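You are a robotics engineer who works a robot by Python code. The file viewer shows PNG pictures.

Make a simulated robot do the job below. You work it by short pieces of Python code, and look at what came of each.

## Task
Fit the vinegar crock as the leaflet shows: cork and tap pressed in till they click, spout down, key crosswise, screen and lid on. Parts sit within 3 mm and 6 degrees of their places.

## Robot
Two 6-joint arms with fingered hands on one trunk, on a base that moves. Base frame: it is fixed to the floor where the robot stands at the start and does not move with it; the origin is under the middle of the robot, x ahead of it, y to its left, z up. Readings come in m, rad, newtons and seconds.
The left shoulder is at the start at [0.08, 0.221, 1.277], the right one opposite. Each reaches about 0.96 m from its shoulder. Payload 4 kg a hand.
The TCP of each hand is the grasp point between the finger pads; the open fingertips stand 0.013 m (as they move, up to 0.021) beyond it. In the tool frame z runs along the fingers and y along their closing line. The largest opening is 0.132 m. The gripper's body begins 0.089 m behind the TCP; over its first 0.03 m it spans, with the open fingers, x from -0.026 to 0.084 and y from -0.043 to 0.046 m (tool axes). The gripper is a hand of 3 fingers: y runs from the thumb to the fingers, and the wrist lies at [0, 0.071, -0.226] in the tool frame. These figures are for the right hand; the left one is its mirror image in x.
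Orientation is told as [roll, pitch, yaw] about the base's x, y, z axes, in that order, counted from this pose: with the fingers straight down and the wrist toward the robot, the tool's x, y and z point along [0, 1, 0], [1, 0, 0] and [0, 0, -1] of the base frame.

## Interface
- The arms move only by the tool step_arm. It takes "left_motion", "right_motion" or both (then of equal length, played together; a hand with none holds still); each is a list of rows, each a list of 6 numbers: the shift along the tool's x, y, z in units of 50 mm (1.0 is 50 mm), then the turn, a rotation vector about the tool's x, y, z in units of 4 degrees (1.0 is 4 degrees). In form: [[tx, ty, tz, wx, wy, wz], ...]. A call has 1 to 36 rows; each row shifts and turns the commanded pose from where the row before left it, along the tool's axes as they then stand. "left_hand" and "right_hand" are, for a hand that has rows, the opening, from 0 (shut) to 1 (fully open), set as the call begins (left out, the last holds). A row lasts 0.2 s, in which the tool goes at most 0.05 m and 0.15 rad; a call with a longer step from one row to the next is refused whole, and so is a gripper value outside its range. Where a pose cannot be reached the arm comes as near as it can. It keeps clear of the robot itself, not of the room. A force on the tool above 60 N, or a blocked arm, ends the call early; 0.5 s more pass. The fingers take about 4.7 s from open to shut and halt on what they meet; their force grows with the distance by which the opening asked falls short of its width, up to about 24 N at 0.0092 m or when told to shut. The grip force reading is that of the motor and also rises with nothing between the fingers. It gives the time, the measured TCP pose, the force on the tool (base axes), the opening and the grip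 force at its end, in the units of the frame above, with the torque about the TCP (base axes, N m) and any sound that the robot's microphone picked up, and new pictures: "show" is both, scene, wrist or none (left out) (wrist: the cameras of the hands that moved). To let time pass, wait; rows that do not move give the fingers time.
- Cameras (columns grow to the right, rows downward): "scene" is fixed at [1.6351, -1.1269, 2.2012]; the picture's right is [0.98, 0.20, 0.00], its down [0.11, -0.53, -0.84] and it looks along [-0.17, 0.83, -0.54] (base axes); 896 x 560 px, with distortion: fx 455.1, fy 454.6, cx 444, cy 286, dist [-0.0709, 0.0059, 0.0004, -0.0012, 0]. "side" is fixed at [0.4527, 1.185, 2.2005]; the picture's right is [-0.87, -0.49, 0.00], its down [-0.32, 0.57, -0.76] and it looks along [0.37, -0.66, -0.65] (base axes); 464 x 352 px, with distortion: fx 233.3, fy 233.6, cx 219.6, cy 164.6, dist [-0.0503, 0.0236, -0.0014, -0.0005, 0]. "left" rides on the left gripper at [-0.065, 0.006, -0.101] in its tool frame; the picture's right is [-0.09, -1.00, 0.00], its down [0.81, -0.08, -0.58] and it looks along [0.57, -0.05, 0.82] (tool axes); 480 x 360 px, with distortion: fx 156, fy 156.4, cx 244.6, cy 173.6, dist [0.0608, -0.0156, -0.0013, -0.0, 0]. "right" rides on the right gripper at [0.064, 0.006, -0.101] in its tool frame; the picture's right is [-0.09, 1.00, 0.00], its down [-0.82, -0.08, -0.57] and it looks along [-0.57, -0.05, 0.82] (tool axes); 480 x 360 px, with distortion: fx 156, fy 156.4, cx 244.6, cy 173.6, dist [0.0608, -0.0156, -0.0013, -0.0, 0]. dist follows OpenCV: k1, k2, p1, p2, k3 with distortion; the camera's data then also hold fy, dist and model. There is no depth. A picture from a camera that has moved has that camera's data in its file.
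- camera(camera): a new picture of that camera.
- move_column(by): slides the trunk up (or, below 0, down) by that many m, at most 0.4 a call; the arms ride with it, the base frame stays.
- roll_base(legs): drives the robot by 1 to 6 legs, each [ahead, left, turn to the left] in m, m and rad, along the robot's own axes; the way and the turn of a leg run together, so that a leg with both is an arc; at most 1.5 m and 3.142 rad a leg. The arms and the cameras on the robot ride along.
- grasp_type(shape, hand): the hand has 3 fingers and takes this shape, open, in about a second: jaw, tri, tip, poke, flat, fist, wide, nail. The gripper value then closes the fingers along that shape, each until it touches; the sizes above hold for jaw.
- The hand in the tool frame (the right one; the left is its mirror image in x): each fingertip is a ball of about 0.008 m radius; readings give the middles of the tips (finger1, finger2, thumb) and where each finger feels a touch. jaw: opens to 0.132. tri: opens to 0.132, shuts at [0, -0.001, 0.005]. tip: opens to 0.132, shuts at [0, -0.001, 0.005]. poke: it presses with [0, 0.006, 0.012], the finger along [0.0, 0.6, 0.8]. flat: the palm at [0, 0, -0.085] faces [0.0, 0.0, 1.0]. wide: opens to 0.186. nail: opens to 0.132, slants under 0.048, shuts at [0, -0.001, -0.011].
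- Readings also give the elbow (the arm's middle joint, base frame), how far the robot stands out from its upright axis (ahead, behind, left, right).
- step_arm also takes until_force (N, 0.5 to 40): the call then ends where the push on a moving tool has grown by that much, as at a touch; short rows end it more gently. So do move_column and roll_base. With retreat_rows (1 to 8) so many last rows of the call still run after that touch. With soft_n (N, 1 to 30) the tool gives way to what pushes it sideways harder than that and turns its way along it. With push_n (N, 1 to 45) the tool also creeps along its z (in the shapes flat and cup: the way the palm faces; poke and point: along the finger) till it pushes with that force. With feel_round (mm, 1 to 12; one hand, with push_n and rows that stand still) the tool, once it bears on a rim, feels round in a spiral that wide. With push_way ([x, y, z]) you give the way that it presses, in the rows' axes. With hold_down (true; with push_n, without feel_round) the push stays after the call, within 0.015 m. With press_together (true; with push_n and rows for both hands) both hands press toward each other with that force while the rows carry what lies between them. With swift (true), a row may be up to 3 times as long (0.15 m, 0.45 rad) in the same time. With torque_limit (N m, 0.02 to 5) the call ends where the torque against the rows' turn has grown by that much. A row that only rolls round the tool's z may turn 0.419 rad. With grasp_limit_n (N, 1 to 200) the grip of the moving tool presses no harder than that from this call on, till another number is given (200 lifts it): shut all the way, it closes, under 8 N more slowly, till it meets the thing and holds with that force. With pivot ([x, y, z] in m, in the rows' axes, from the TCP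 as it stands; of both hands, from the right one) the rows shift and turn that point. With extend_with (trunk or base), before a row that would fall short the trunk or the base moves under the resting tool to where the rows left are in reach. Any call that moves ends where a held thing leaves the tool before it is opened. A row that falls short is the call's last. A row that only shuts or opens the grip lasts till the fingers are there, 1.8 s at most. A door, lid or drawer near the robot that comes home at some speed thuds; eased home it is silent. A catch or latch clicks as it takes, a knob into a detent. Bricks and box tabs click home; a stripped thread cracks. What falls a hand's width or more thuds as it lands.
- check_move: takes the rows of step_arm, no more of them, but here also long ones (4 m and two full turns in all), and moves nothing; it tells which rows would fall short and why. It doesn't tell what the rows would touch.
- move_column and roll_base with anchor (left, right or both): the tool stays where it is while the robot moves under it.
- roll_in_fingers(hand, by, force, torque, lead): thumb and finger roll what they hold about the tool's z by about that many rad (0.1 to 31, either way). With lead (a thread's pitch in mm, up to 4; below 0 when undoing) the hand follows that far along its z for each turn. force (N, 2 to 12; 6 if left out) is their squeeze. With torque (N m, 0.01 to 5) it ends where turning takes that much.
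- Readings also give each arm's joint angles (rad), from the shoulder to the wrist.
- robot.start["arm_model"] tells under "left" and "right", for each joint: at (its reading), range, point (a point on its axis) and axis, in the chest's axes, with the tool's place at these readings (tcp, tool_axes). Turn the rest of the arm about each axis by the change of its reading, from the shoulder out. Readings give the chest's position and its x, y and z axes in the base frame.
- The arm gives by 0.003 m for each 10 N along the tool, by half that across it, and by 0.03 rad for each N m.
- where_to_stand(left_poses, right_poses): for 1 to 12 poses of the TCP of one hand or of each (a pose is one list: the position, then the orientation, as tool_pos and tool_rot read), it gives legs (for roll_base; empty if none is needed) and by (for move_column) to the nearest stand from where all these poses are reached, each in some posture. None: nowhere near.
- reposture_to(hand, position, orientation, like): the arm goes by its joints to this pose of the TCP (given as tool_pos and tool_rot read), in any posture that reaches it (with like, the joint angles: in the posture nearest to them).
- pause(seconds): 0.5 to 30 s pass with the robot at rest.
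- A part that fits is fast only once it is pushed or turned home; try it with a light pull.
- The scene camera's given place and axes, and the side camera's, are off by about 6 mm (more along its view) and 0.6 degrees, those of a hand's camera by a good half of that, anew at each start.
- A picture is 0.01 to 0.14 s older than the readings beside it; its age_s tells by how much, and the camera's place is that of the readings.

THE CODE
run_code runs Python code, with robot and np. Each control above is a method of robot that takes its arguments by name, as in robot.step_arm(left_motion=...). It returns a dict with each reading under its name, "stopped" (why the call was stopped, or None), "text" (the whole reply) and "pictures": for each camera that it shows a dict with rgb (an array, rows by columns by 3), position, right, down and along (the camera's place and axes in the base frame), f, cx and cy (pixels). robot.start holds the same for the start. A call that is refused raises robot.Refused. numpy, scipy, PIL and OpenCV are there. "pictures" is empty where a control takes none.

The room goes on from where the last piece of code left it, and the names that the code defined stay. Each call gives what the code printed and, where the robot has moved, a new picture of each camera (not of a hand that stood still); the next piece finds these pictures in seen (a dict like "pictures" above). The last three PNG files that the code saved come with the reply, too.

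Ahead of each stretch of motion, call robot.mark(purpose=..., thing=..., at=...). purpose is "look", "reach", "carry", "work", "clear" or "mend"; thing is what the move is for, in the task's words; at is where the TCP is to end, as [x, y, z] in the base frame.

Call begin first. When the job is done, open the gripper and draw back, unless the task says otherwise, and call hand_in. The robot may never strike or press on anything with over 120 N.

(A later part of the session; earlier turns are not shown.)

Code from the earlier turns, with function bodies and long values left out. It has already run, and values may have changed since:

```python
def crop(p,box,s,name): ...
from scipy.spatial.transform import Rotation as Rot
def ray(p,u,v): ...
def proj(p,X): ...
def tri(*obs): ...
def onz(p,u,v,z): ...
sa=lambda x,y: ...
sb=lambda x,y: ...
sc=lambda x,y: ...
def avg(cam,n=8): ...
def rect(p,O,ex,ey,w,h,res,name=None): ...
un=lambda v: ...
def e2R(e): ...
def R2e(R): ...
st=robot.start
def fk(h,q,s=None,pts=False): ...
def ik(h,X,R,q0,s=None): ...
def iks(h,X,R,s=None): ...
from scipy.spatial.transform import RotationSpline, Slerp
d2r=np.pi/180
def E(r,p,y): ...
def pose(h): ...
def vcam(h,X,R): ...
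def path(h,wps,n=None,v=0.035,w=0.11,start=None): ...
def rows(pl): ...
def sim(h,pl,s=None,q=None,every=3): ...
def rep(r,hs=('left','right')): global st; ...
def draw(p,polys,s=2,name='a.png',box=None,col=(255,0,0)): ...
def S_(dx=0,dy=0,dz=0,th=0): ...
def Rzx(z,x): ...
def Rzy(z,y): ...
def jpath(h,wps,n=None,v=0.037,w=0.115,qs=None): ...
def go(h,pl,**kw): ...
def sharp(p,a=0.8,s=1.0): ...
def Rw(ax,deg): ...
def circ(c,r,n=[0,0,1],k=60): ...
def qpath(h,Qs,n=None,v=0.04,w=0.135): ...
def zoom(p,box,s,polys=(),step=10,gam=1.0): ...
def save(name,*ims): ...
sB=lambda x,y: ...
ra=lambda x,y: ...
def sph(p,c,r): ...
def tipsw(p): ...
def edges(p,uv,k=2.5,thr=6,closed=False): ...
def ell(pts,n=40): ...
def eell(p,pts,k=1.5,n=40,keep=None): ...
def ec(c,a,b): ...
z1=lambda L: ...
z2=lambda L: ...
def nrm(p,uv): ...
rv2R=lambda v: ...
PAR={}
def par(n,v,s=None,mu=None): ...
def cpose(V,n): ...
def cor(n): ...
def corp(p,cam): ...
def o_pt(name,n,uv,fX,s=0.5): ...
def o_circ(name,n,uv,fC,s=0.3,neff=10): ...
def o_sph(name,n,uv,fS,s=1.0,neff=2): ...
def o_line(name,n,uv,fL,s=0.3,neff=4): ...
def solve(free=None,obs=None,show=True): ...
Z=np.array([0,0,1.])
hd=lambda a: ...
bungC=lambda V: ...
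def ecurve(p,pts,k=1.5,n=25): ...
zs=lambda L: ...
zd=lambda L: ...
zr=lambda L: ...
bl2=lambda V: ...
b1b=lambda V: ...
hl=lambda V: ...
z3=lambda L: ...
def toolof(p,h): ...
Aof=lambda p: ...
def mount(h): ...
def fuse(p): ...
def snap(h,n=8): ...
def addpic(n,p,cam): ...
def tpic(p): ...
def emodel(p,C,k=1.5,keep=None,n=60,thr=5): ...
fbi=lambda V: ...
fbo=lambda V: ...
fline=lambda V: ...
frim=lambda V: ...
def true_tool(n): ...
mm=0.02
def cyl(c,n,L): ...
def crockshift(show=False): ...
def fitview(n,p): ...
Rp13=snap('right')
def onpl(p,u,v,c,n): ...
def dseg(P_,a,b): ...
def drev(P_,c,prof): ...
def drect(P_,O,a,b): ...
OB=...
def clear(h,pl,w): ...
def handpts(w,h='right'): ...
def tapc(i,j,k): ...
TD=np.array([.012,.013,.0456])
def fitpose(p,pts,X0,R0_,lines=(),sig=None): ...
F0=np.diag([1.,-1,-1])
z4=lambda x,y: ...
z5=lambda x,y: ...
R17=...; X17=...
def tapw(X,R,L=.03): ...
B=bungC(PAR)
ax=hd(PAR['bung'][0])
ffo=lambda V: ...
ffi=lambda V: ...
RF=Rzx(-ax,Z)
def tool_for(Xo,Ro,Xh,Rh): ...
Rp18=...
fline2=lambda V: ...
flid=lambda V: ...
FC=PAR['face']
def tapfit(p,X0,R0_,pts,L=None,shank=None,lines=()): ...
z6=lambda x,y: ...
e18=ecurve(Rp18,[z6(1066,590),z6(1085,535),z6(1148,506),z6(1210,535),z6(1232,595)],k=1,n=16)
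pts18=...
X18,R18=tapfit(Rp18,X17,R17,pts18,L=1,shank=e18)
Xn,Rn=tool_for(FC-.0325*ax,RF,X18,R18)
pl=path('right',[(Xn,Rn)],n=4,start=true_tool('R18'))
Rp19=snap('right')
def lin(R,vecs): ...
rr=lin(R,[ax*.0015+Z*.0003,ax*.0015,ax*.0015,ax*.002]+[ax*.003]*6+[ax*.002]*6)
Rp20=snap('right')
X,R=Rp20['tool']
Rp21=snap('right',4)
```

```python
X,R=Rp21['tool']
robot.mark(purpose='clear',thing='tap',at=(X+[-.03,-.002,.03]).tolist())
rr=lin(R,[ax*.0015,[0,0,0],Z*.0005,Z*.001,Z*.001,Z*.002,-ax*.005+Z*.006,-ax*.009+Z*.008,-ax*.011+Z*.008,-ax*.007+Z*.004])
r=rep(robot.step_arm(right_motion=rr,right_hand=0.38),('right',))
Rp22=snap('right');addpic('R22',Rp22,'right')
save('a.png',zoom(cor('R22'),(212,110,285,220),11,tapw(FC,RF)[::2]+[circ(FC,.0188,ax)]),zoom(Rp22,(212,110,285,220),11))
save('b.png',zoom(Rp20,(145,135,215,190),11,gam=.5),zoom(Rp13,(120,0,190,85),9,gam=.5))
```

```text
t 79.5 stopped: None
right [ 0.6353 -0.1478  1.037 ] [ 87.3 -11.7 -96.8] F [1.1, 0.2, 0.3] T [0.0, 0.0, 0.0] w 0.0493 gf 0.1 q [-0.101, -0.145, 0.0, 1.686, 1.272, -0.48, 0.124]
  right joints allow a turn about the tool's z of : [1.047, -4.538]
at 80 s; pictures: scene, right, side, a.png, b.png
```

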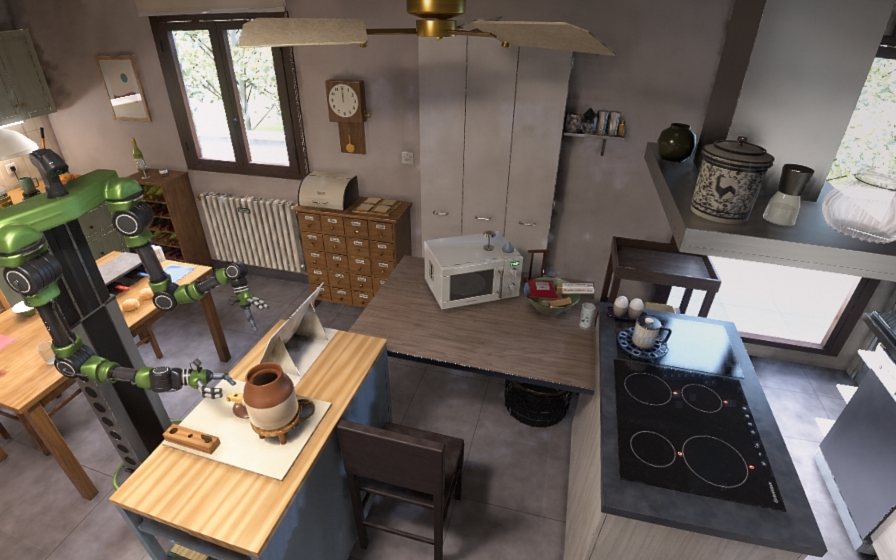

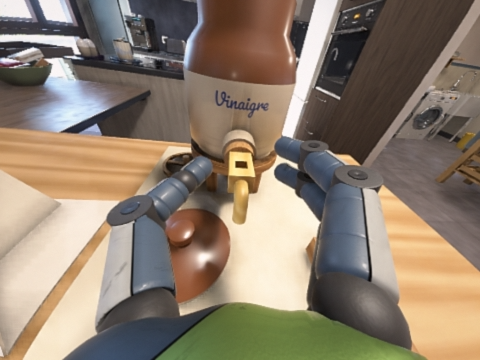

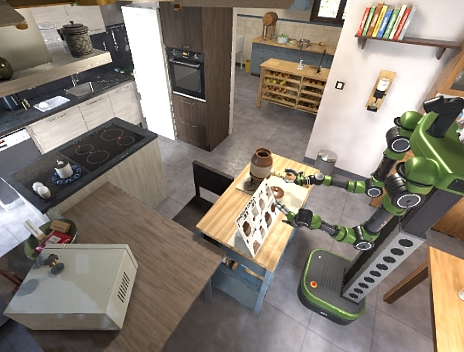

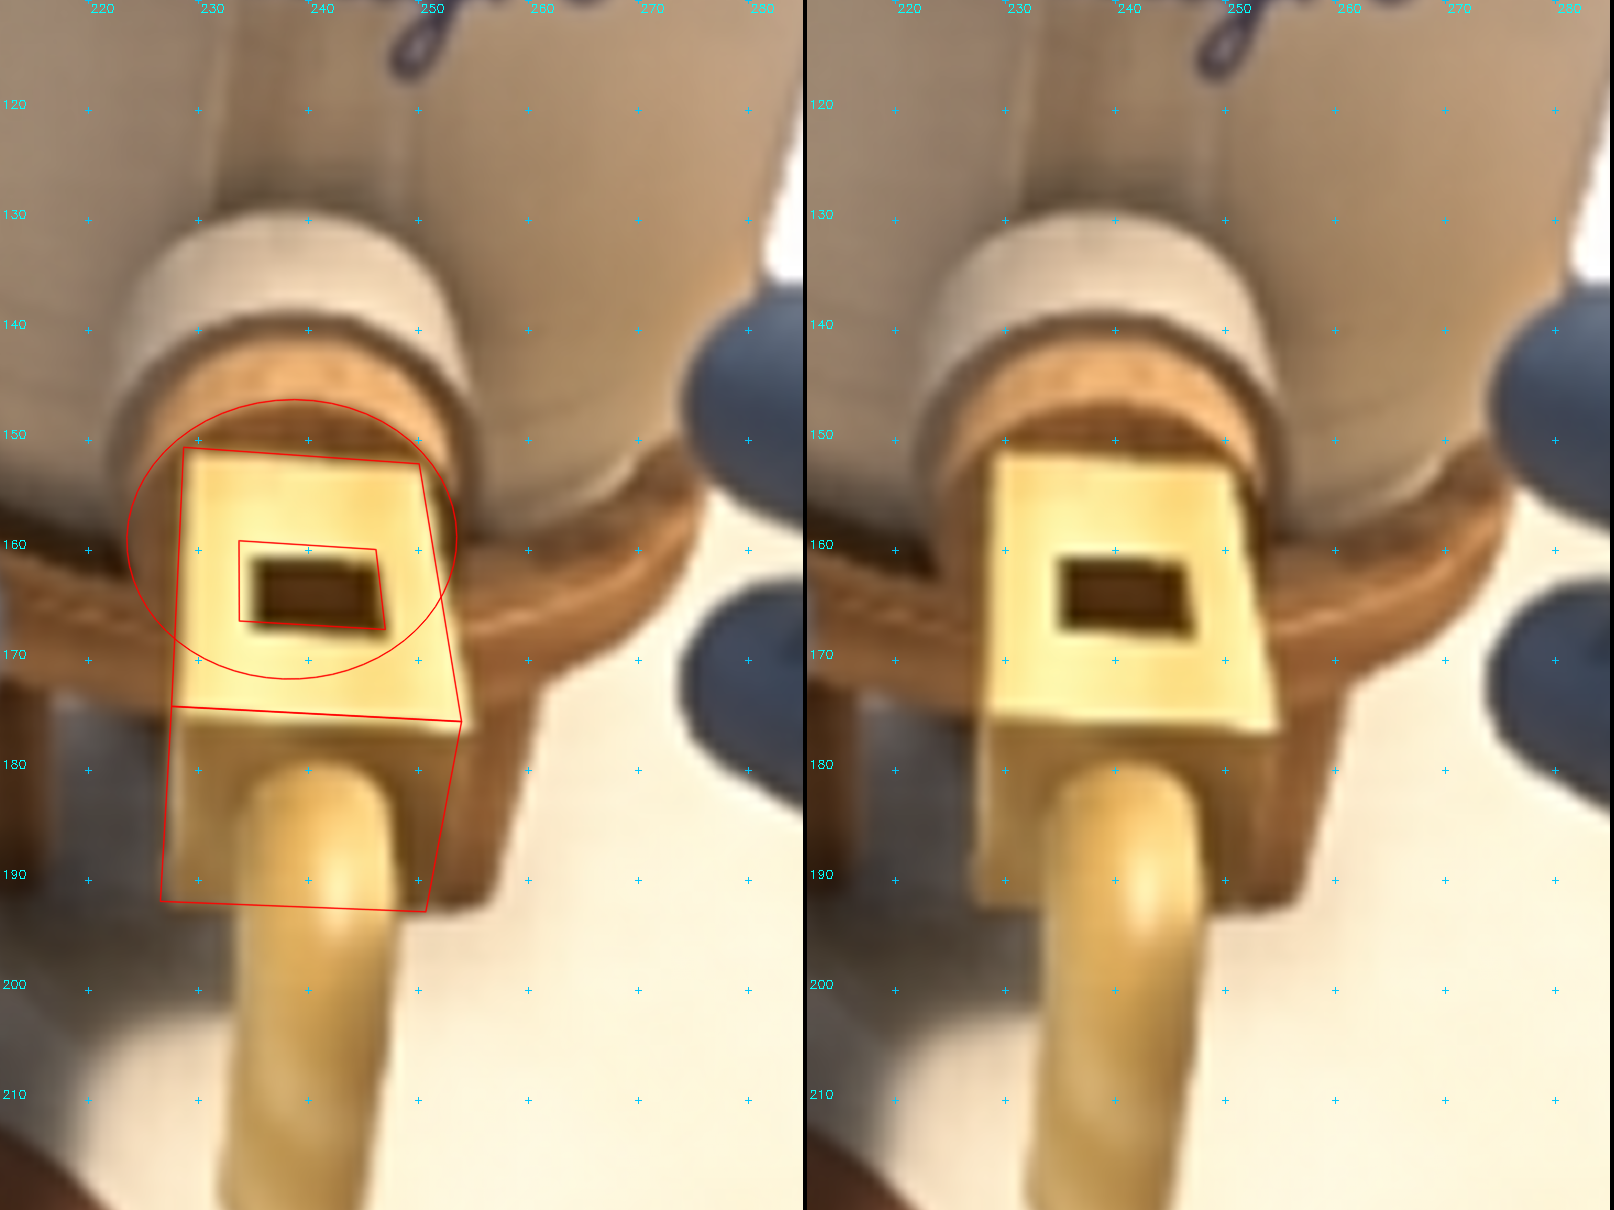

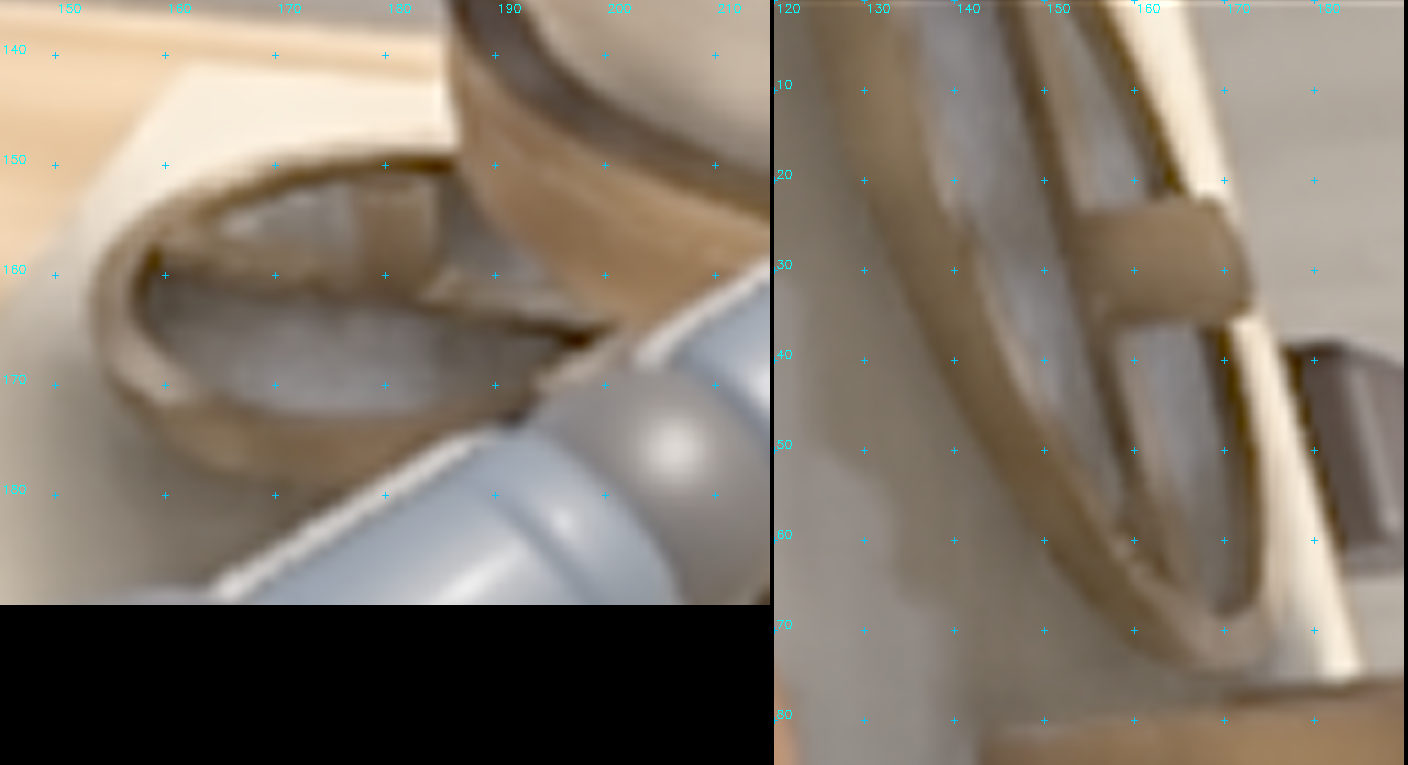

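```python
q=cor('R22');o_circ('fo','R22',emodel(q,ffo(PAR),1.5,keep=lambda u,v:v<151 or(u<227 and v<156)),ffo,neff=4)
o_circ('line','R22',ecurve(Rp22,[(187,72),(215,78),(245,82),(270,84),(292,84)],k=3),fline2)
o_circ('lid','R22',emodel(q,flid(PAR),3,n=100,keep=lambda u,v:u>183),flid,s=1)
solve(['j_R22'],['@R22']);q=cor('R22')
z7=lambda x,y:(212+(x-807)/11,110+y/11)
XT,RTp=fitpose(q,[(TD*c,uv) for c,uv in[((1,1,1),z7(987,718)),((1,-1,1),z7(1281,733)),((-1,1,1),z7(975,908)),((1,1,0),z7(993,452)),((1,-1,0),z7(1229,464))]],FC,RF)
print('tap vs nominal',RF.T@(XT-FC),Rot.from_matrix(RF.T@RTp).as_rotvec()/d2r)
KH=np.array([onz(q,*z7(x,y),FC[2]+.012) for x,y in[(1059,556),(1186,561),(1197,639),(1060,632)]]);print(KH,KH.mean(0),RF.T@(KH.mean(0)-FC));KH=KH.mean(0)
# key
par('key',[.6226,-.289,-.063]);KD=np.array([.022,.0037,.005,.025])
def keyw(X,R,KD=KD):
    c=lambda i,j,k:X+R@[i*KD[0],j*KD[1],KD[2+k]]
    return [np.array([c(1,j,0),c(1,j,1),c(-1,j,1),c(-1,j,0),c(1,j,0)]) for j in(1,-1)]+[circ(X,.0095,R[:,2]),circ(X+R[:,2]*KD[2],.0095,R[:,2])]
ka=tri((cor('R14'),235.8,64.5),(cor('R1'),205.8,124.8));print('key top',ka)
K0=np.array([.6222,-.2890,.910]);RK=Rw(Z,-3.6)
save('a.png',zoom(cor('R14'),(215,25,260,105),8,keyw(K0,RK)),zoom(cor('R13'),(165,245,215,315),8,keyw(K0,RK)),zoom(cor('R15'),(205,0,260,95),7,keyw(K0,RK)),zoom(cor('R1'),(195,100,225,145),12,keyw(K0,RK)))
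addpic('R20',Rp20,'right')
print('screen knob top',tri((cor('R20'),181,152.5),(cor('R13'),169.7,28.7)),tri((cor('R20'),181,152.5),(cor('R13'),169.7,28.7),(cor('R5'),163.5,24)))
def scr(c,a,r=.047): return [circ(np.r_[c,.875],r),circ(np.r_[c,.883],r),circ(np.r_[c,.883],.007),circ(np.r_[c,.899],.007),np.array([np.r_[c,.883]+hd(a)*r*t for t in np.linspace(-1,1,5)])]
c=np.array([.84,-.045]);a=1.4
save('b.png',zoom(cor('R20'),(145,135,215,190),7,scr(c,a),gam=.5),zoom(cor('R13'),(120,0,190,85),6,scr(c,a),gam=.5),zoom(cor('S'),(285,390,320,425),12,scr(c,a),gam=.5),zoom(cor('D'),(238,174,262,196),16,scr(c,a),gam=.5))
```

```text
cost 8.2 {'lid@R22': 3.2}
res rms 0.1 sd [0.0012 0.0003 0.0008 0.0124 0.0105 0.0076]
tap vs nominal [ 0.0002 -0.0003  0.0003] [ 0.8415 -0.9411 -0.2086]
[[ 0.682  -0.1468  1.0131]
 [ 0.6817 -0.1596  1.0131]
 [ 0.6684 -0.159   1.0131]
 [ 0.669  -0.146   1.0131]] [ 0.6753 -0.1529  1.0131] [ 0.012  -0.0009  0.0267]
key top (array([ 0.6228, -0.2893,  0.9308]), [0.0006, 0.0006])
screen knob top (array([ 0.8605, -0.0535,  0.9021]), [0.0004, 0.0004]) (array([ 0.8616, -0.0532,  0.9013]), [0.0003, 0.0006, 0.0004])
at 80 s; pictures: a.png, b.png
```

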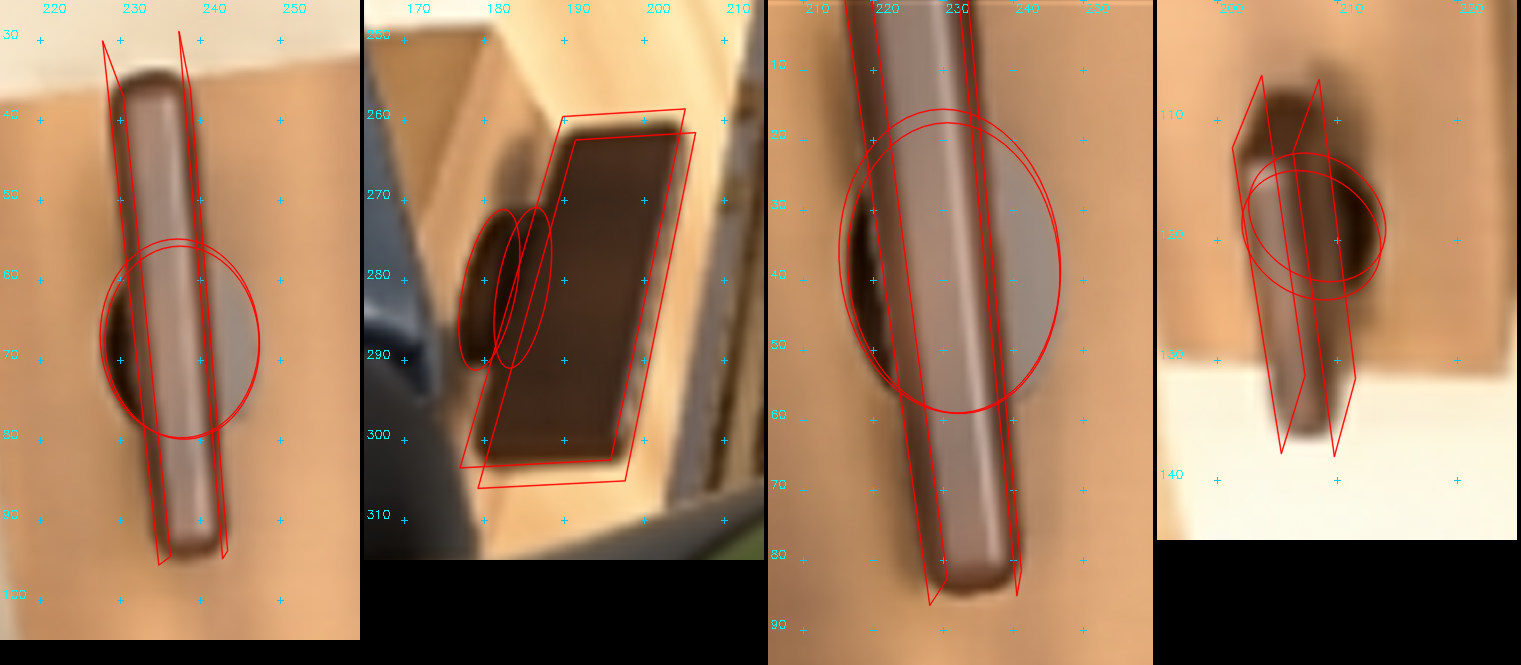

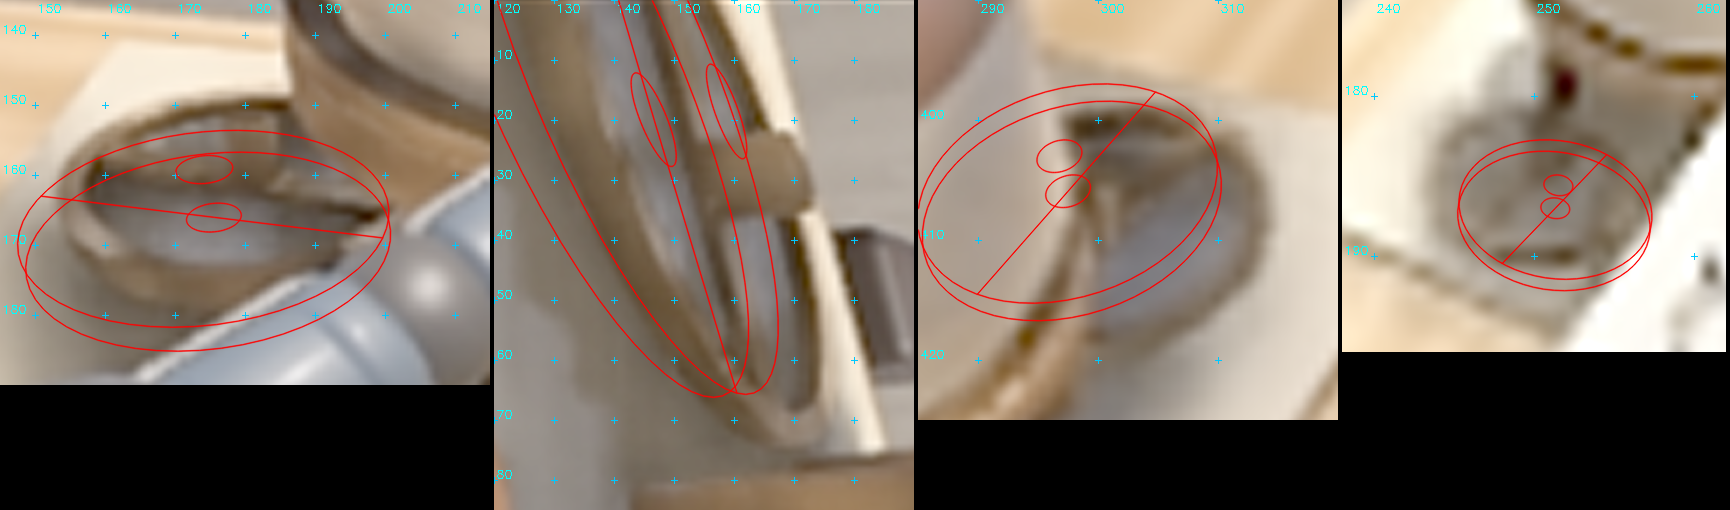

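```python
OB['tap']=lambda Q:np.minimum(dseg(Q,FC,FC-.04*ax)-.017,np.minimum(dseg(Q,FC-.04*ax,FC-.066*ax),dseg(Q,FC-.069*ax-.005*Z,FC-.07*ax-.026*Z))-.008)
OB['boss']=lambda Q:dseg(Q,B+ax*.004,B+ax*.03)-.024
K0=np.array([.6223,-.2892,.910]);KD=np.array([.020,.0035,.005,.023])
RKp=E(0,0,86.4)
pl=jpath('right',[(np.array([.618,-.265,1.02]),Rw([0,1,0],-22)@E(0,0,62)),(K0+[0,0,.055],RKp)]);sim('right',pl);clear('right',pl,.045);print(robot.check_move(right_motion=rows(pl))['text'])
```

```text
0 [ 0.635 -0.148  1.037] q [-0.11 -0.14  1.68  1.26 -0.48  0.13] e 0.000 elb [ 0.06 -0.22  1.11] wr [ 0.4  -0.19  1.06]
3 [ 0.635 -0.126  1.034] q [-0.11 -0.13  1.68  1.15 -0.58  0.11] e 0.000 elb [ 0.07 -0.22  1.11] wr [ 0.41 -0.19  1.07]
6 [ 0.629 -0.093  1.018] q [-0.1  -0.1   1.68  0.93 -0.79  0.05] e 0.000 elb [ 0.08 -0.22  1.11] wr [ 0.42 -0.19  1.07]
9 [ 0.62  -0.077  0.992] q [-0.1  -0.07  1.68  0.71 -1.   -0.03] e 0.000 elb [ 0.09 -0.22  1.11] wr [ 0.43 -0.19  1.08]
12 [ 0.61  -0.082  0.963] q [-0.1  -0.03  1.67  0.47 -1.2  -0.12] e 0.000 elb [ 0.1  -0.22  1.11] wr [ 0.45 -0.19  1.1 ]
15 [ 0.602 -0.107  0.94 ] q [-0.09  0.01  1.67  0.23 -1.39 -0.24] e 0.000 elb [ 0.12 -0.22  1.11] wr [ 0.46 -0.19  1.11]
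18 [ 0.597 -0.149  0.93 ] q [-0.08  0.06  1.67 -0.03 -1.58 -0.39] e 0.000 elb [ 0.14 -0.22  1.12] wr [ 0.48 -0.19  1.13]
21 [ 0.596 -0.202  0.944] q [-0.07  0.14  1.66 -0.3  -1.76 -0.61] e 0.000 elb [ 0.17 -0.22  1.12] wr [ 0.51 -0.19  1.16]
24 [ 0.607 -0.252  0.99 ] q [-0.05  0.26  1.65 -0.57 -1.89 -0.95] e 0.000 elb [ 0.21 -0.22  1.13] wr [ 0.55 -0.2   1.21]
27 [ 0.625 -0.273  1.014] q [-0.03  0.38  1.55 -0.68 -1.88 -1.33] e 0.000 elb [ 0.25 -0.22  1.15] wr [ 0.59 -0.21  1.24]
30 [ 0.623 -0.286  0.973] q [-0.01  0.46  1.32 -0.71 -1.77 -1.57] e 0.000 elb [ 0.28 -0.22  1.17] wr [ 0.62 -0.22  1.2 ]
32 [ 0.622 -0.289  0.965] q [-0.01  0.47  1.27 -0.71 -1.74 -1.63] e 0.000 elb [ 0.28 -0.22  1.17] wr [ 0.63 -0.22  1.19]
{'crock': (0.092, 3), 'table': (0.021, 17), 'boss': (0.053, 4), 'tap': (-0.003, 18), 'key': (0.028, 23), 'lid': (0.016, 15), 'leaflet': (0.112, 9)}
every row is in reach
right fingertips at the last pose, as now bent (base frame): [[0.613, -0.254, 0.959], [0.637, -0.256, 0.96], [0.621, -0.322, 0.961]]
at 80 s; pictures: scene, side
```

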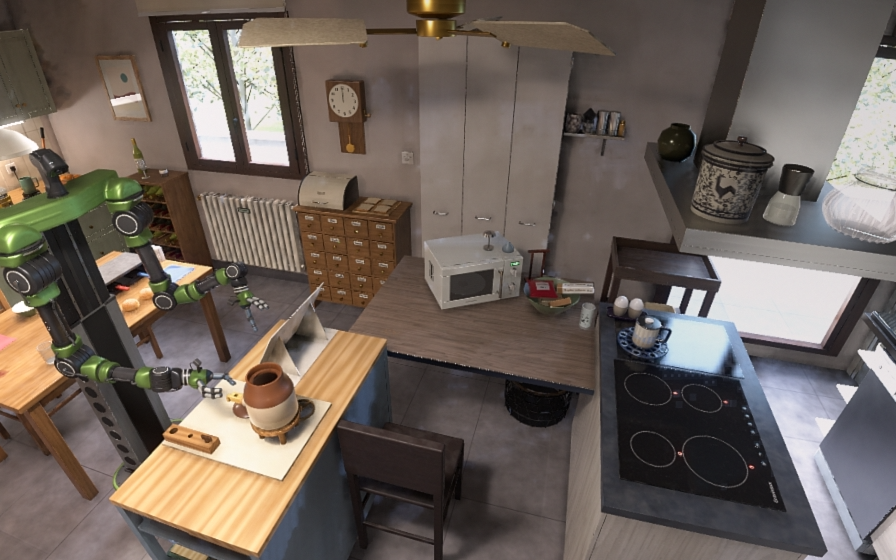

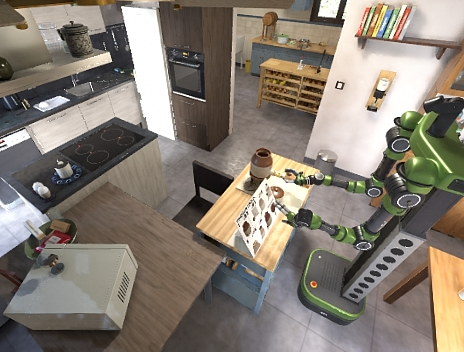

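```python
X0,R0_=Rp22['tool'];X1=K0+[0,0,.055]
print(Rot.from_matrix(R0_.T@RKp).magnitude()/d2r)
sl=Slerp([0,1],Rot.from_matrix([R0_,RKp]))
pl=path('right',[(np.array([.622,-.235,1.015]),sl(.52).as_matrix()),(X1,RKp)],start=Rp22['tool'],w=.125);sim('right',pl);clear('right',pl,.045);print(robot.check_move(right_motion=rows(pl))['text'])
```

```text
174.2196691449118
0 [ 0.636 -0.148  1.038] q [-0.1  -0.14  1.68  1.27 -0.48  0.13] e 0.000 elb [ 0.07 -0.22  1.11] wr [ 0.4  -0.19  1.06]
3 [ 0.633 -0.159  1.037] q [ 0.01 -0.13  1.7   1.17 -0.73  0.09] e 0.000 elb [ 0.07 -0.22  1.11] wr [ 0.41 -0.23  1.07]
6 [ 0.629 -0.182  1.033] q [ 0.19 -0.06  1.72  1.02 -1.18 -0.05] e 0.000 elb [ 0.09 -0.22  1.11] wr [ 0.43 -0.29  1.1 ]
9 [ 0.625 -0.202  1.028] q [ 0.29  0.06  1.69  0.85 -1.54 -0.22] e 0.000 elb [ 0.14 -0.24  1.11] wr [ 0.46 -0.34  1.14]
12 [ 0.623 -0.221  1.021] q [ 0.31  0.19  1.63  0.64 -1.8  -0.44] e 0.000 elb [ 0.18 -0.26  1.13] wr [ 0.5  -0.36  1.17]
15 [ 0.622 -0.238  1.014] q [ 0.29  0.31  1.55  0.38 -1.96 -0.7 ] e 0.000 elb [ 0.22 -0.26  1.14] wr [ 0.55 -0.36  1.2 ]
18 [ 0.622 -0.253  1.004] q [ 0.23  0.4   1.46  0.08 -2.01 -0.99] e 0.002 elb [ 0.26 -0.26  1.16] wr [ 0.59 -0.34  1.22]
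21 [ 0.622 -0.267  0.992] q [ 0.15  0.46  1.38 -0.22 -1.98 -1.26] e 0.000 elb [ 0.28 -0.25  1.17] wr [ 0.61 -0.3   1.23]
24 [ 0.622 -0.28   0.978] q [ 0.07  0.48  1.31 -0.5  -1.87 -1.49] e 0.000 elb [ 0.29 -0.24  1.17] wr [ 0.63 -0.26  1.21]
27 [ 0.622 -0.289  0.966] q [-0.    0.47  1.27 -0.7  -1.75 -1.62] e 0.000 elb [ 0.28 -0.22  1.17] wr [ 0.63 -0.22  1.19]
28 [ 0.622 -0.289  0.965] q [-0.01  0.47  1.27 -0.71 -1.74 -1.63] e 0.000 elb [ 0.28 -0.22  1.17] wr [ 0.63 -0.22  1.19]
{'crock': (0.093, 4), 'table': (0.078, 28), 'boss': (0.057, 0), 'tap': (0.003, 5), 'key': (0.028, 23), 'lid': (0.101, 4), 'leaflet': (0.151, 0)}
every row is in reach
right fingertips at the last pose, as now bent (base frame): [[0.613, -0.254, 0.959], [0.637, -0.256, 0.96], [0.621, -0.322, 0.961]]
at 80 s; pictures: scene, side
```

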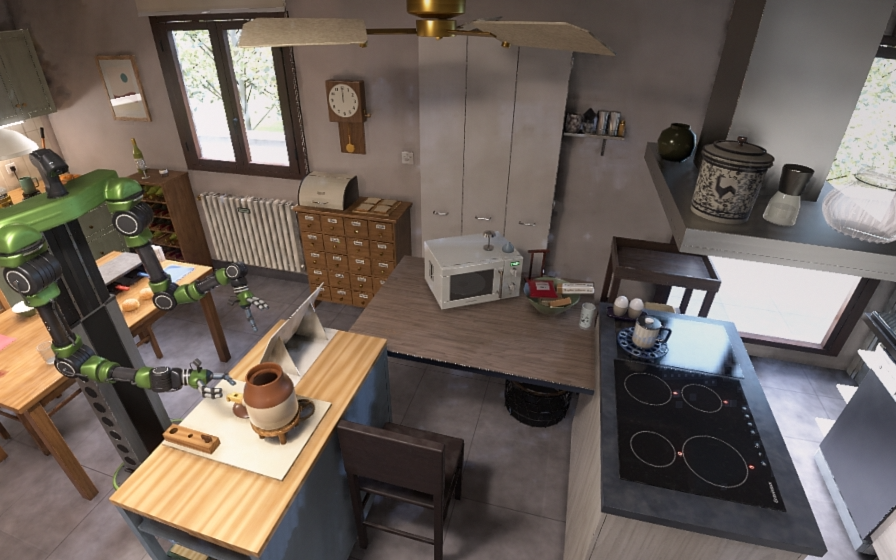

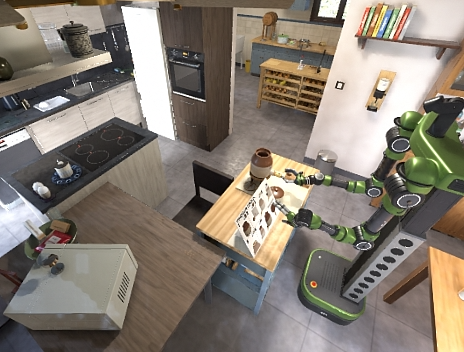

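```python
pl=path('right',[(np.array([.621,-.19,1.048]),sl(.14).as_matrix()),(np.array([.622,-.252,.998]),sl(.56).as_matrix()),(X1,RKp)],start=Rp22['tool'],w=.125);sim('right',pl,every=6);clear('right',pl,.045)
robot.mark(purpose='reach',thing='key',at=(K0+[0,0,.019]).tolist())
if go('right',pl+[pl[-1]],right_hand=0.2):
    Rp23=snap('right');addpic('R23',Rp23,'right');print(st['right_fingertips'])
    save('a.png',zoom(cor('R23'),(195,100,295,200),10,keyw(K0,RK,KD)+[PAR['bl1'],bl2(PAR)]))
```

```text
0 [ 0.636 -0.148  1.038] q [-0.1  -0.14  1.68  1.27 -0.48  0.13] e 0.000 elb [ 0.07 -0.22  1.11] wr [ 0.4  -0.19  1.06]
6 [ 0.621 -0.198  1.047] q [ 0.24 -0.07  1.77  1.02 -1.25 -0.04] e 0.000 elb [ 0.09 -0.22  1.11] wr [ 0.42 -0.31  1.12]
12 [ 0.622 -0.236  1.017] q [ 0.35  0.2   1.6   0.64 -1.8  -0.48] e 0.000 elb [ 0.18 -0.26  1.13] wr [ 0.5  -0.38  1.17]
18 [ 0.622 -0.262  0.989] q [ 0.25  0.4   1.42  0.07 -1.97 -1.01] e 0.000 elb [ 0.26 -0.27  1.16] wr [ 0.59 -0.35  1.21]
24 [ 0.622 -0.283  0.971] q [ 0.07  0.48  1.3  -0.5  -1.85 -1.48] e 0.000 elb [ 0.29 -0.24  1.17] wr [ 0.63 -0.26  1.21]
28 [ 0.622 -0.289  0.965] q [-0.01  0.47  1.27 -0.71 -1.74 -1.63] e 0.000 elb [ 0.28 -0.22  1.17] wr [ 0.63 -0.22  1.19]
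{'crock': (0.094, 0), 'table': (0.078, 28), 'boss': (0.057, 0), 'tap': (0.018, 3), 'key': (0.019, 21), 'lid': (0.102, 0), 'leaflet': (0.151, 0)}
t 85.6 stopped: None
right [ 0.6223 -0.2866  0.964 ] [-0.1  0.2 86.5] F [-0.6, 0.2, 0.4] T [-0.05, -0.03, -0.04] w 0.0255 gf 0.1 q [-0.007, 0.461, 0.0, 1.288, -0.71, -1.747, -1.634]
  right joints allow a turn about the tool's z of : [0.524, -1.396]
[[0.0131, 0.0205, 0.0054], [-0.0115, 0.0214, 0.0053], [0.0001, -0.0215, 0.0037]]
at 86 s; pictures: scene, right, side, a.png
```

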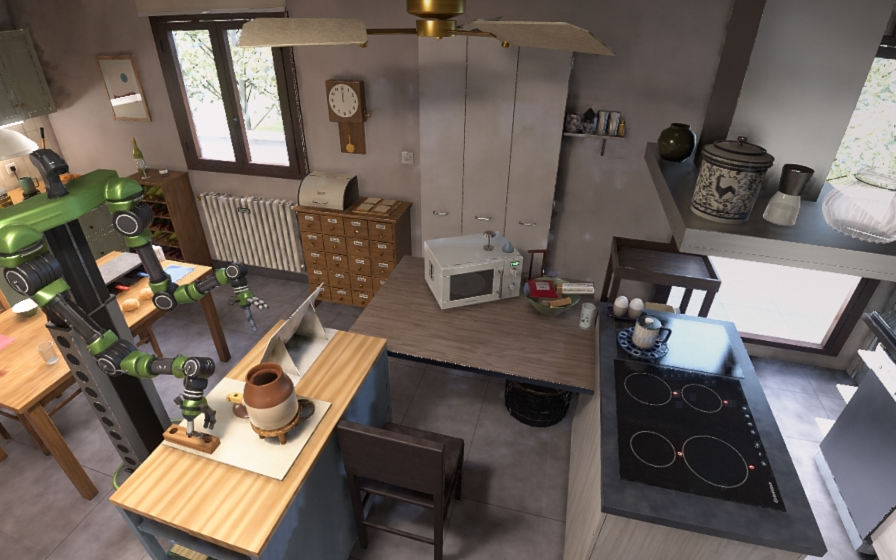

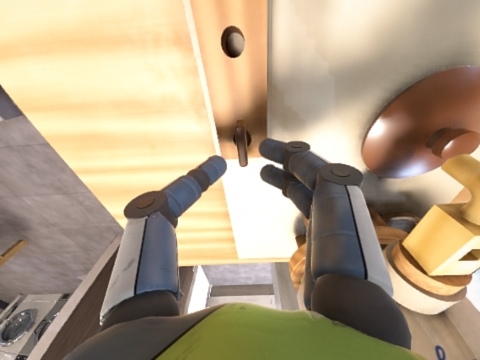

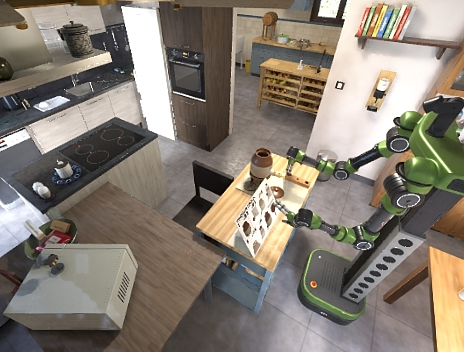

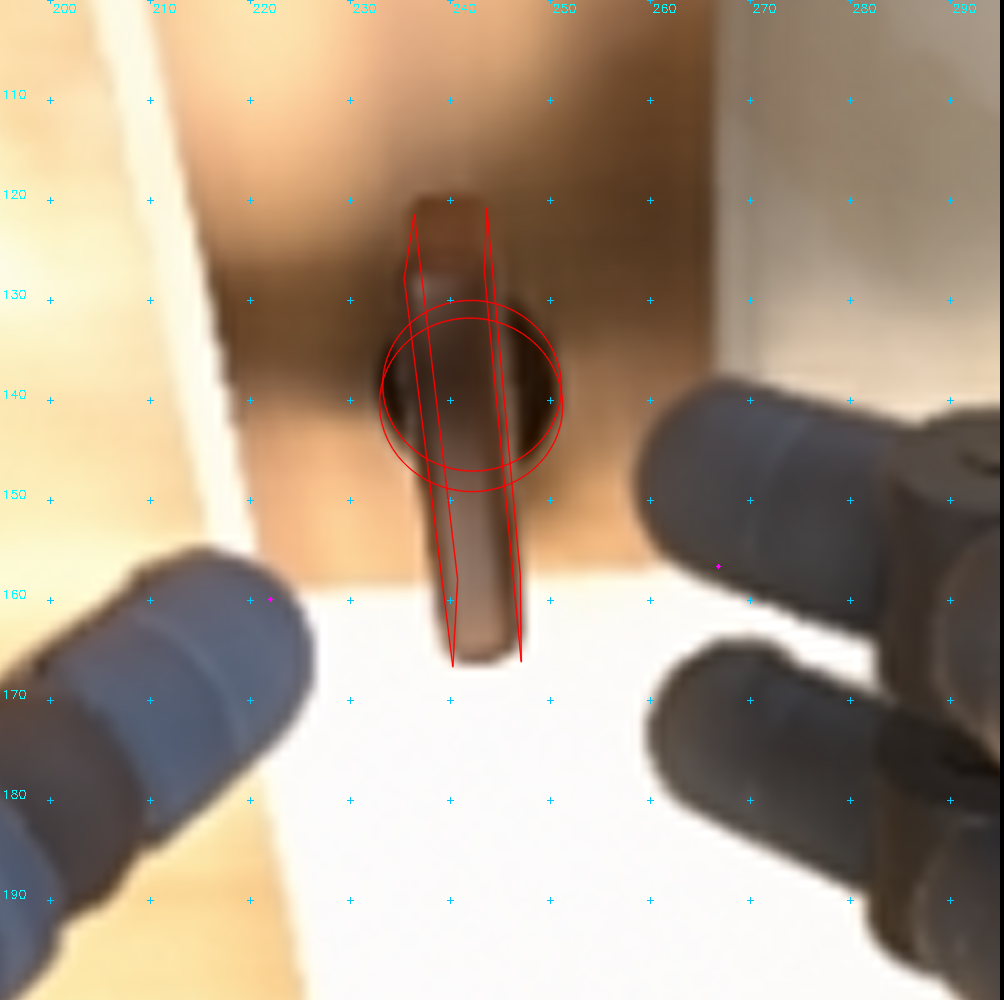

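```python
X,R=Rp23['tool'];Xg=K0+[0,0,.0205]+R@[.0007,-.0007,0]
pl=path('right',[(Xg,RKp)],n=6,start=Rp23['tool'])
go('right',pl+[pl[-1]],right_hand=0.13)
Rp24=snap('right',4)
r=rep(robot.step_arm(right_motion=[[0]*6]*4,right_hand=0.0,grasp_limit_n=10),('right',));print(st['right_fingertips'])
Rp25=snap('right',4)
if r.get('right_touch') and all(t is not None for t in r['right_touch']):
    robot.mark(purpose='carry',thing='key',at=(KH+[0,0,.0205]).tolist())
    rep(robot.step_arm(right_motion=[[0,0,-a*mm,0,0,0] for a in(4,8,10,12,12,6)]),('right',));print(st['right_fingertips'])
    Rp26=snap('right');S6=avg('scene',8);D6=avg('side',8)
    Xk=np.array([0,0,.0205]);X,R=Rp26['tool']
    save('a.png',*[zoom(corp(tpic(p),'right'),(215,115,275,200),9,keyw(Xk,F0,KD),gam=.7) for p in(Rp24,Rp25,Rp26)])
    save('b.png',zoom(corp(S6,'scene'),(185,412,220,447),20,keyw(X+R@Xk,R@F0,KD)),zoom(Rp26,(215,115,275,200),10,gam=.6))
```

```text
t 87.1 stopped: None
right [ 0.6209 -0.2907  0.9321] [-0.1  0.2 86.5] F [0.0, 0.5, -0.3] T [-0.02, 0.01, 0.0] w 0.0168 gf 0.1 q [-0.003, 0.454, 0.0, 1.204, -0.703, -1.676, -1.578]
  right joints allow a turn about the tool's z of : [0.698, -1.396]
t 88.6 stopped: None
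right [ 0.6213 -0.2905  0.9323] [-0.1  0.2 86.5] F [0.1, 0.8, 0.3] T [0.02, 0.04, -0.03] w 0.0065 gf 9.6 q [-0.003, 0.454, 0.0, 1.204, -0.703, -1.674, -1.578]
  left_mean force : [0.15, 0.18, -0.23]
  right_mean force : [-0.06, 0.52, -0.06]
  right_touch : [[0.0119, 0.0047, 0.0053], [-0.0106, 0.0048, 0.0053], [-0.0004, -0.0038, 0.0033]]
  right joints allow a turn about the tool's z of : [0.698, -1.396]
[[0.0122, 0.0114, 0.005], [-0.0123, 0.0092, 0.0047], [-0.0005, -0.0119, 0.0032]]
t 90.3 stopped: None
right [ 0.6214 -0.2897  0.9828] [ 0.  -0.2 86.5] F [0.0, 0.0, 0.6] T [0.03, 0.01, 0.03] w 0.0065 gf 9.7 q [0.0, 0.463, 0.0, 1.34, -0.712, -1.784, -1.674]
  right_touch : [[0.0119, 0.0046, 0.0052], [-0.0112, 0.0052, 0.0047], [-0.0004, -0.0033, 0.002]]
  right joints allow a turn about the tool's z of : [0.349, -1.396]
[[0.0122, 0.0114, 0.005], [-0.0123, 0.0107, 0.0048], [-0.0005, -0.0119, 0.0032]]
at 90 s; pictures: scene, right, side, a.png, b.png
```

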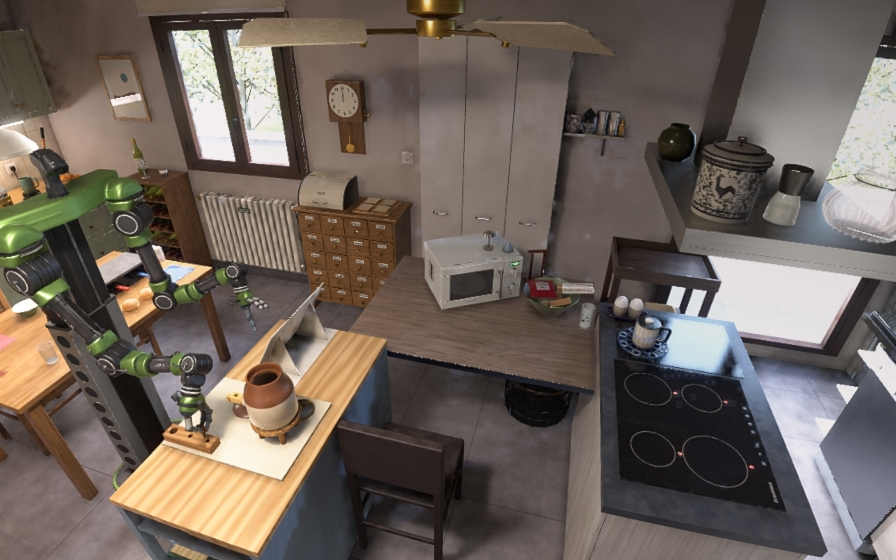

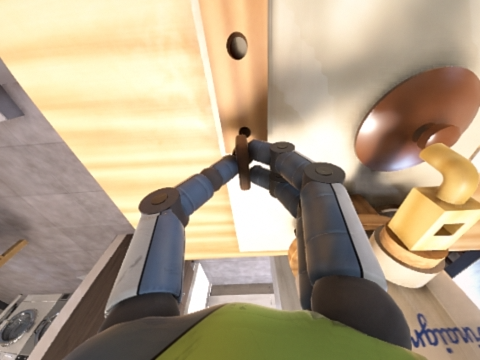

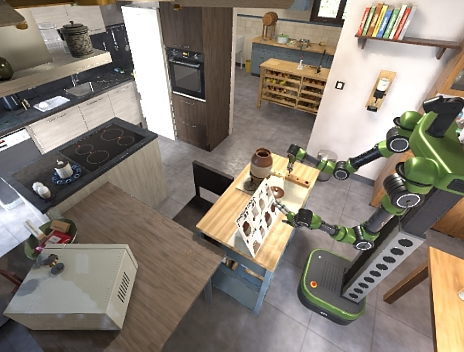

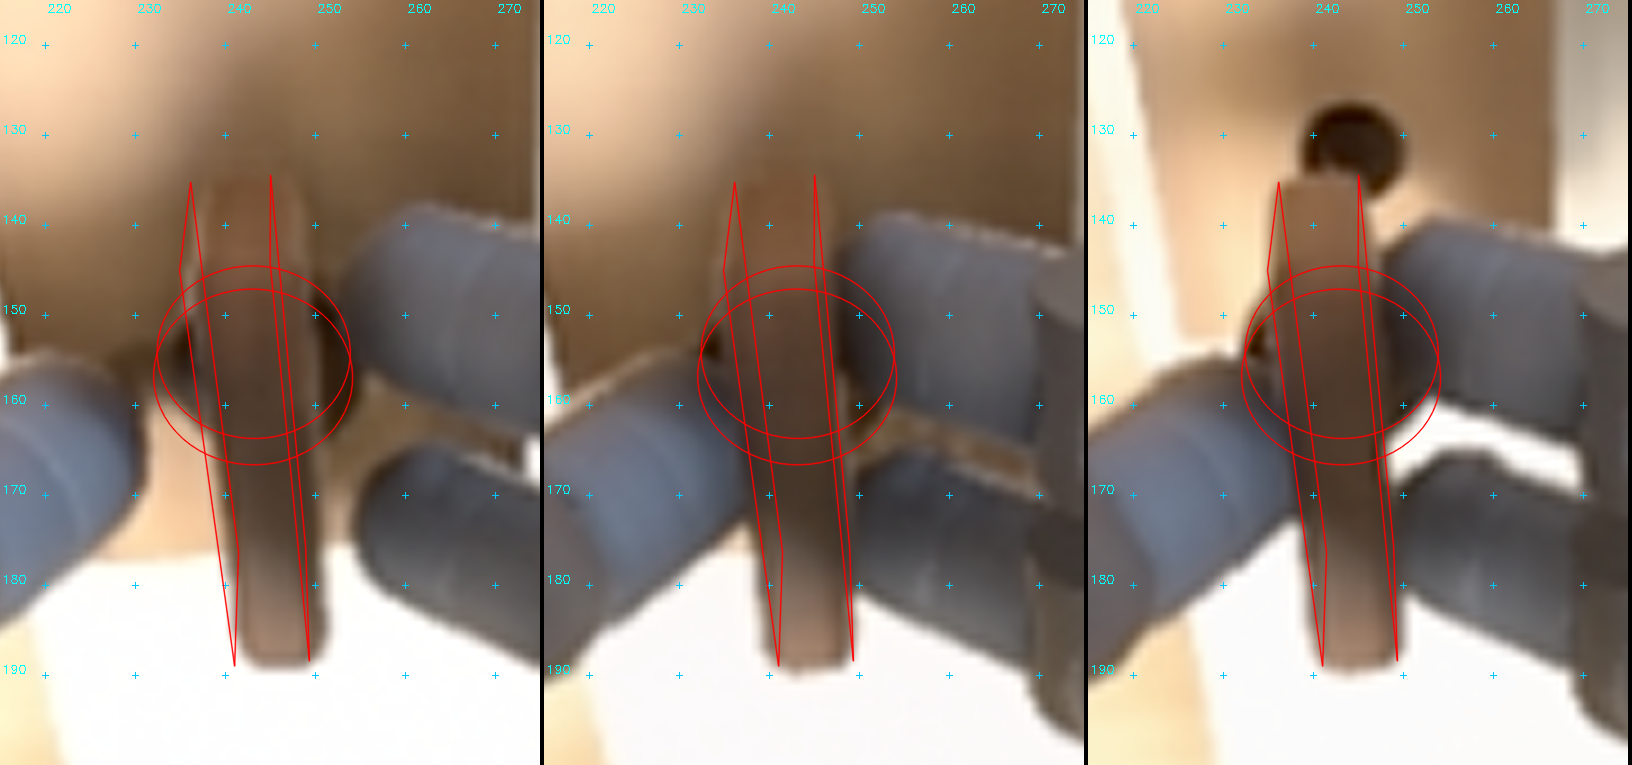

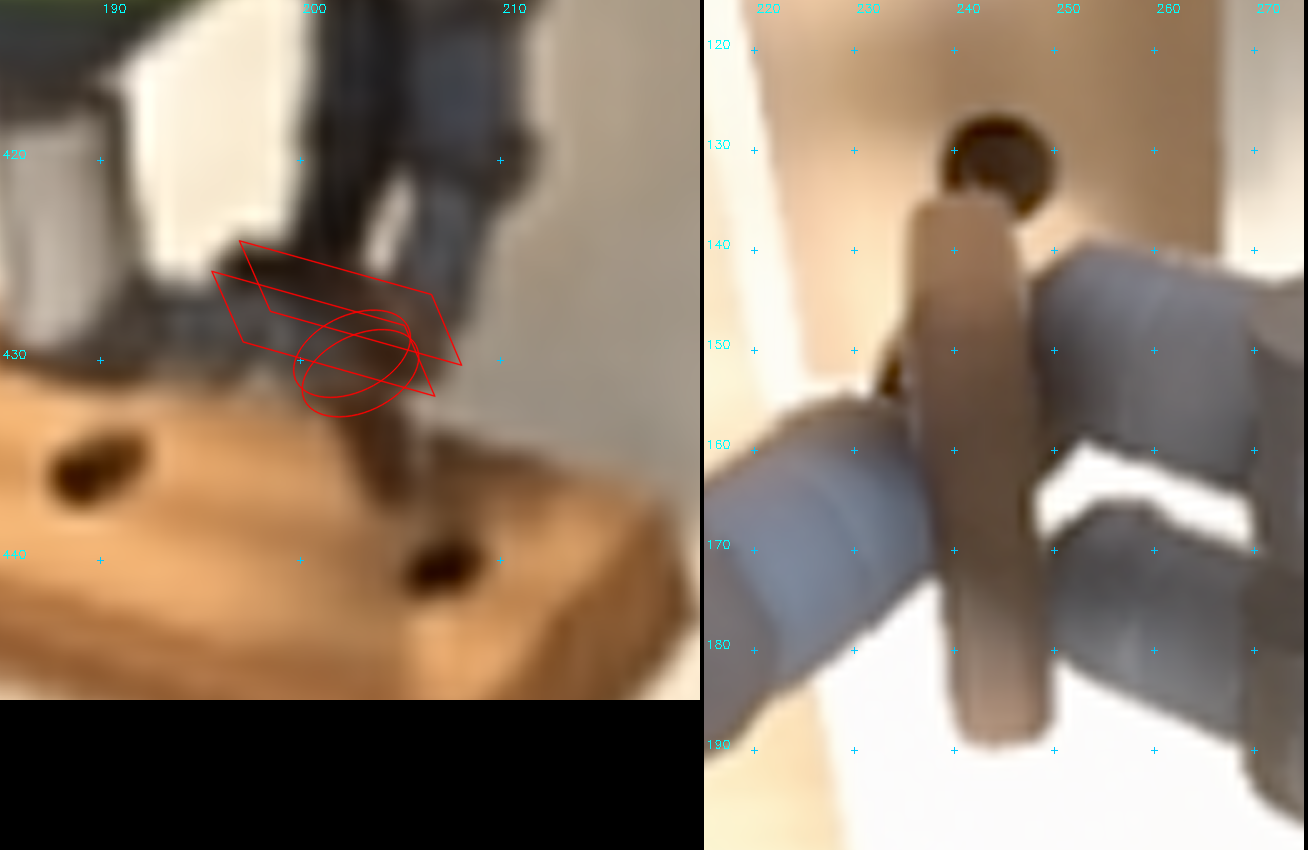

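```python
Xk=np.array([0,0,.0215]);RKi=E(0,0,176.0)
Xn=KH+[-.0005,0,.0215+.027+.010]
pl=path('right',[(np.array([.640,-.235,1.065]),E(0,0,128)),(Xn+[-.006,-.018,.006],E(0,0,168)),(Xn,RKi)],start=Rp26['tool'],v=.025,w=.105)
sim('right',pl);clear('right',pl,.007);print('stem-tap',min(OB['tap'](np.array([X+R@[0,0,.049]]))[0] for X,R in pl))
if go('right',pl+[pl[-1]]):
    Rp27=snap('right');addpic('R27',Rp27,'right');S7=avg('scene',8);D7=avg('side',8);X,R=Rp27['tool'];print(X-KH)
    stem=lambda X,R,L=.027:[circ(X-R[:,2]*L,.006,R[:,2])]
    KHq=np.array([KH+a*.0065*ax+b*.0065*np.cross(Z,ax) for a,b in[(1,1),(1,-1),(-1,-1),(-1,1),(1,1)]])
    M=keyw(X+R@Xk,R@F0,KD)+stem(X+R@Xk,R@F0)+tapw(XT,RTp)[:1]+[KHq]
    save('a.png',zoom(cor('R27'),(195,105,300,200),8,M,gam=.7),zoom(Rp27,(195,105,300,200),8,gam=.7))
    save('b.png',zoom(corp(S7,'scene'),(215,370,250,405),20,M),zoom(S7,(215,370,250,405),20))
    save('c.png',zoom(corp(D7,'side'),(266,158,294,184),24,M),zoom(D7,(266,158,294,184),24))
```

```text
0 [ 0.621 -0.29   0.983] q [-0.    0.47  1.32 -0.71 -1.78 -1.67] e 0.000 elb [ 0.28 -0.22  1.17] wr [ 0.63 -0.22  1.21]
3 [ 0.624 -0.279  1.008] q [-0.02  0.46  1.41 -0.71 -1.75 -1.82] e 0.000 elb [ 0.28 -0.22  1.17] wr [ 0.62 -0.21  1.23]
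6 [ 0.632 -0.256  1.048] q [-0.06  0.45  1.54 -0.65 -1.69 -2.1 ] e 0.000 elb [ 0.28 -0.21  1.17] wr [ 0.6  -0.19  1.27]
9 [ 0.642 -0.23   1.067] q [-0.09  0.45  1.61 -0.55 -1.59 -2.35] e 0.000 elb [ 0.28 -0.2   1.17] wr [ 0.6  -0.18  1.29]
12 [ 0.654 -0.204  1.074] q [-0.11  0.45  1.62 -0.4  -1.49 -2.59] e 0.000 elb [ 0.28 -0.2   1.17] wr [ 0.59 -0.17  1.3 ]
15 [ 0.668 -0.173  1.078] q [-0.13  0.47  1.6  -0.23 -1.41 -2.83] e 0.000 elb [ 0.28 -0.2   1.17] wr [ 0.6  -0.16  1.3 ]
18 [ 0.675 -0.153  1.072] q [-0.14  0.48  1.56 -0.14 -1.36 -2.95] e 0.000 elb [ 0.29 -0.19  1.17] wr [ 0.6  -0.15  1.3 ]
{'crock': (0.022, 18), 'table': (0.096, 0), 'boss': (0.042, 18), 'tap': (0.041, 18), 'key': (0.036, 0), 'lid': (0.141, 18), 'leaflet': (0.19, 18)}
stem-tap 0.004519004001649778
t 94.4 stopped: None
right [ 0.6758 -0.1524  1.0695] [ -0.2  -0.1 175.7] F [0.5, 1.0, -0.1] T [0.0, 0.03, -0.01] w 0.0055 gf 10.1 q [-0.138, 0.48, 0.0, 1.571, -0.136, -1.365, -2.948]
  right_touch : [[0.0121, 0.0044, 0.0054], [-0.0109, 0.0035, 0.0051], [-0.0004, -0.0051, 0.0043]]
  right joints allow a turn about the tool's z of : [1.571, 0.0]
[0.0011 0.001  0.0566]
at 94 s; pictures: scene, right, side, a.png, b.png, c.png
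```

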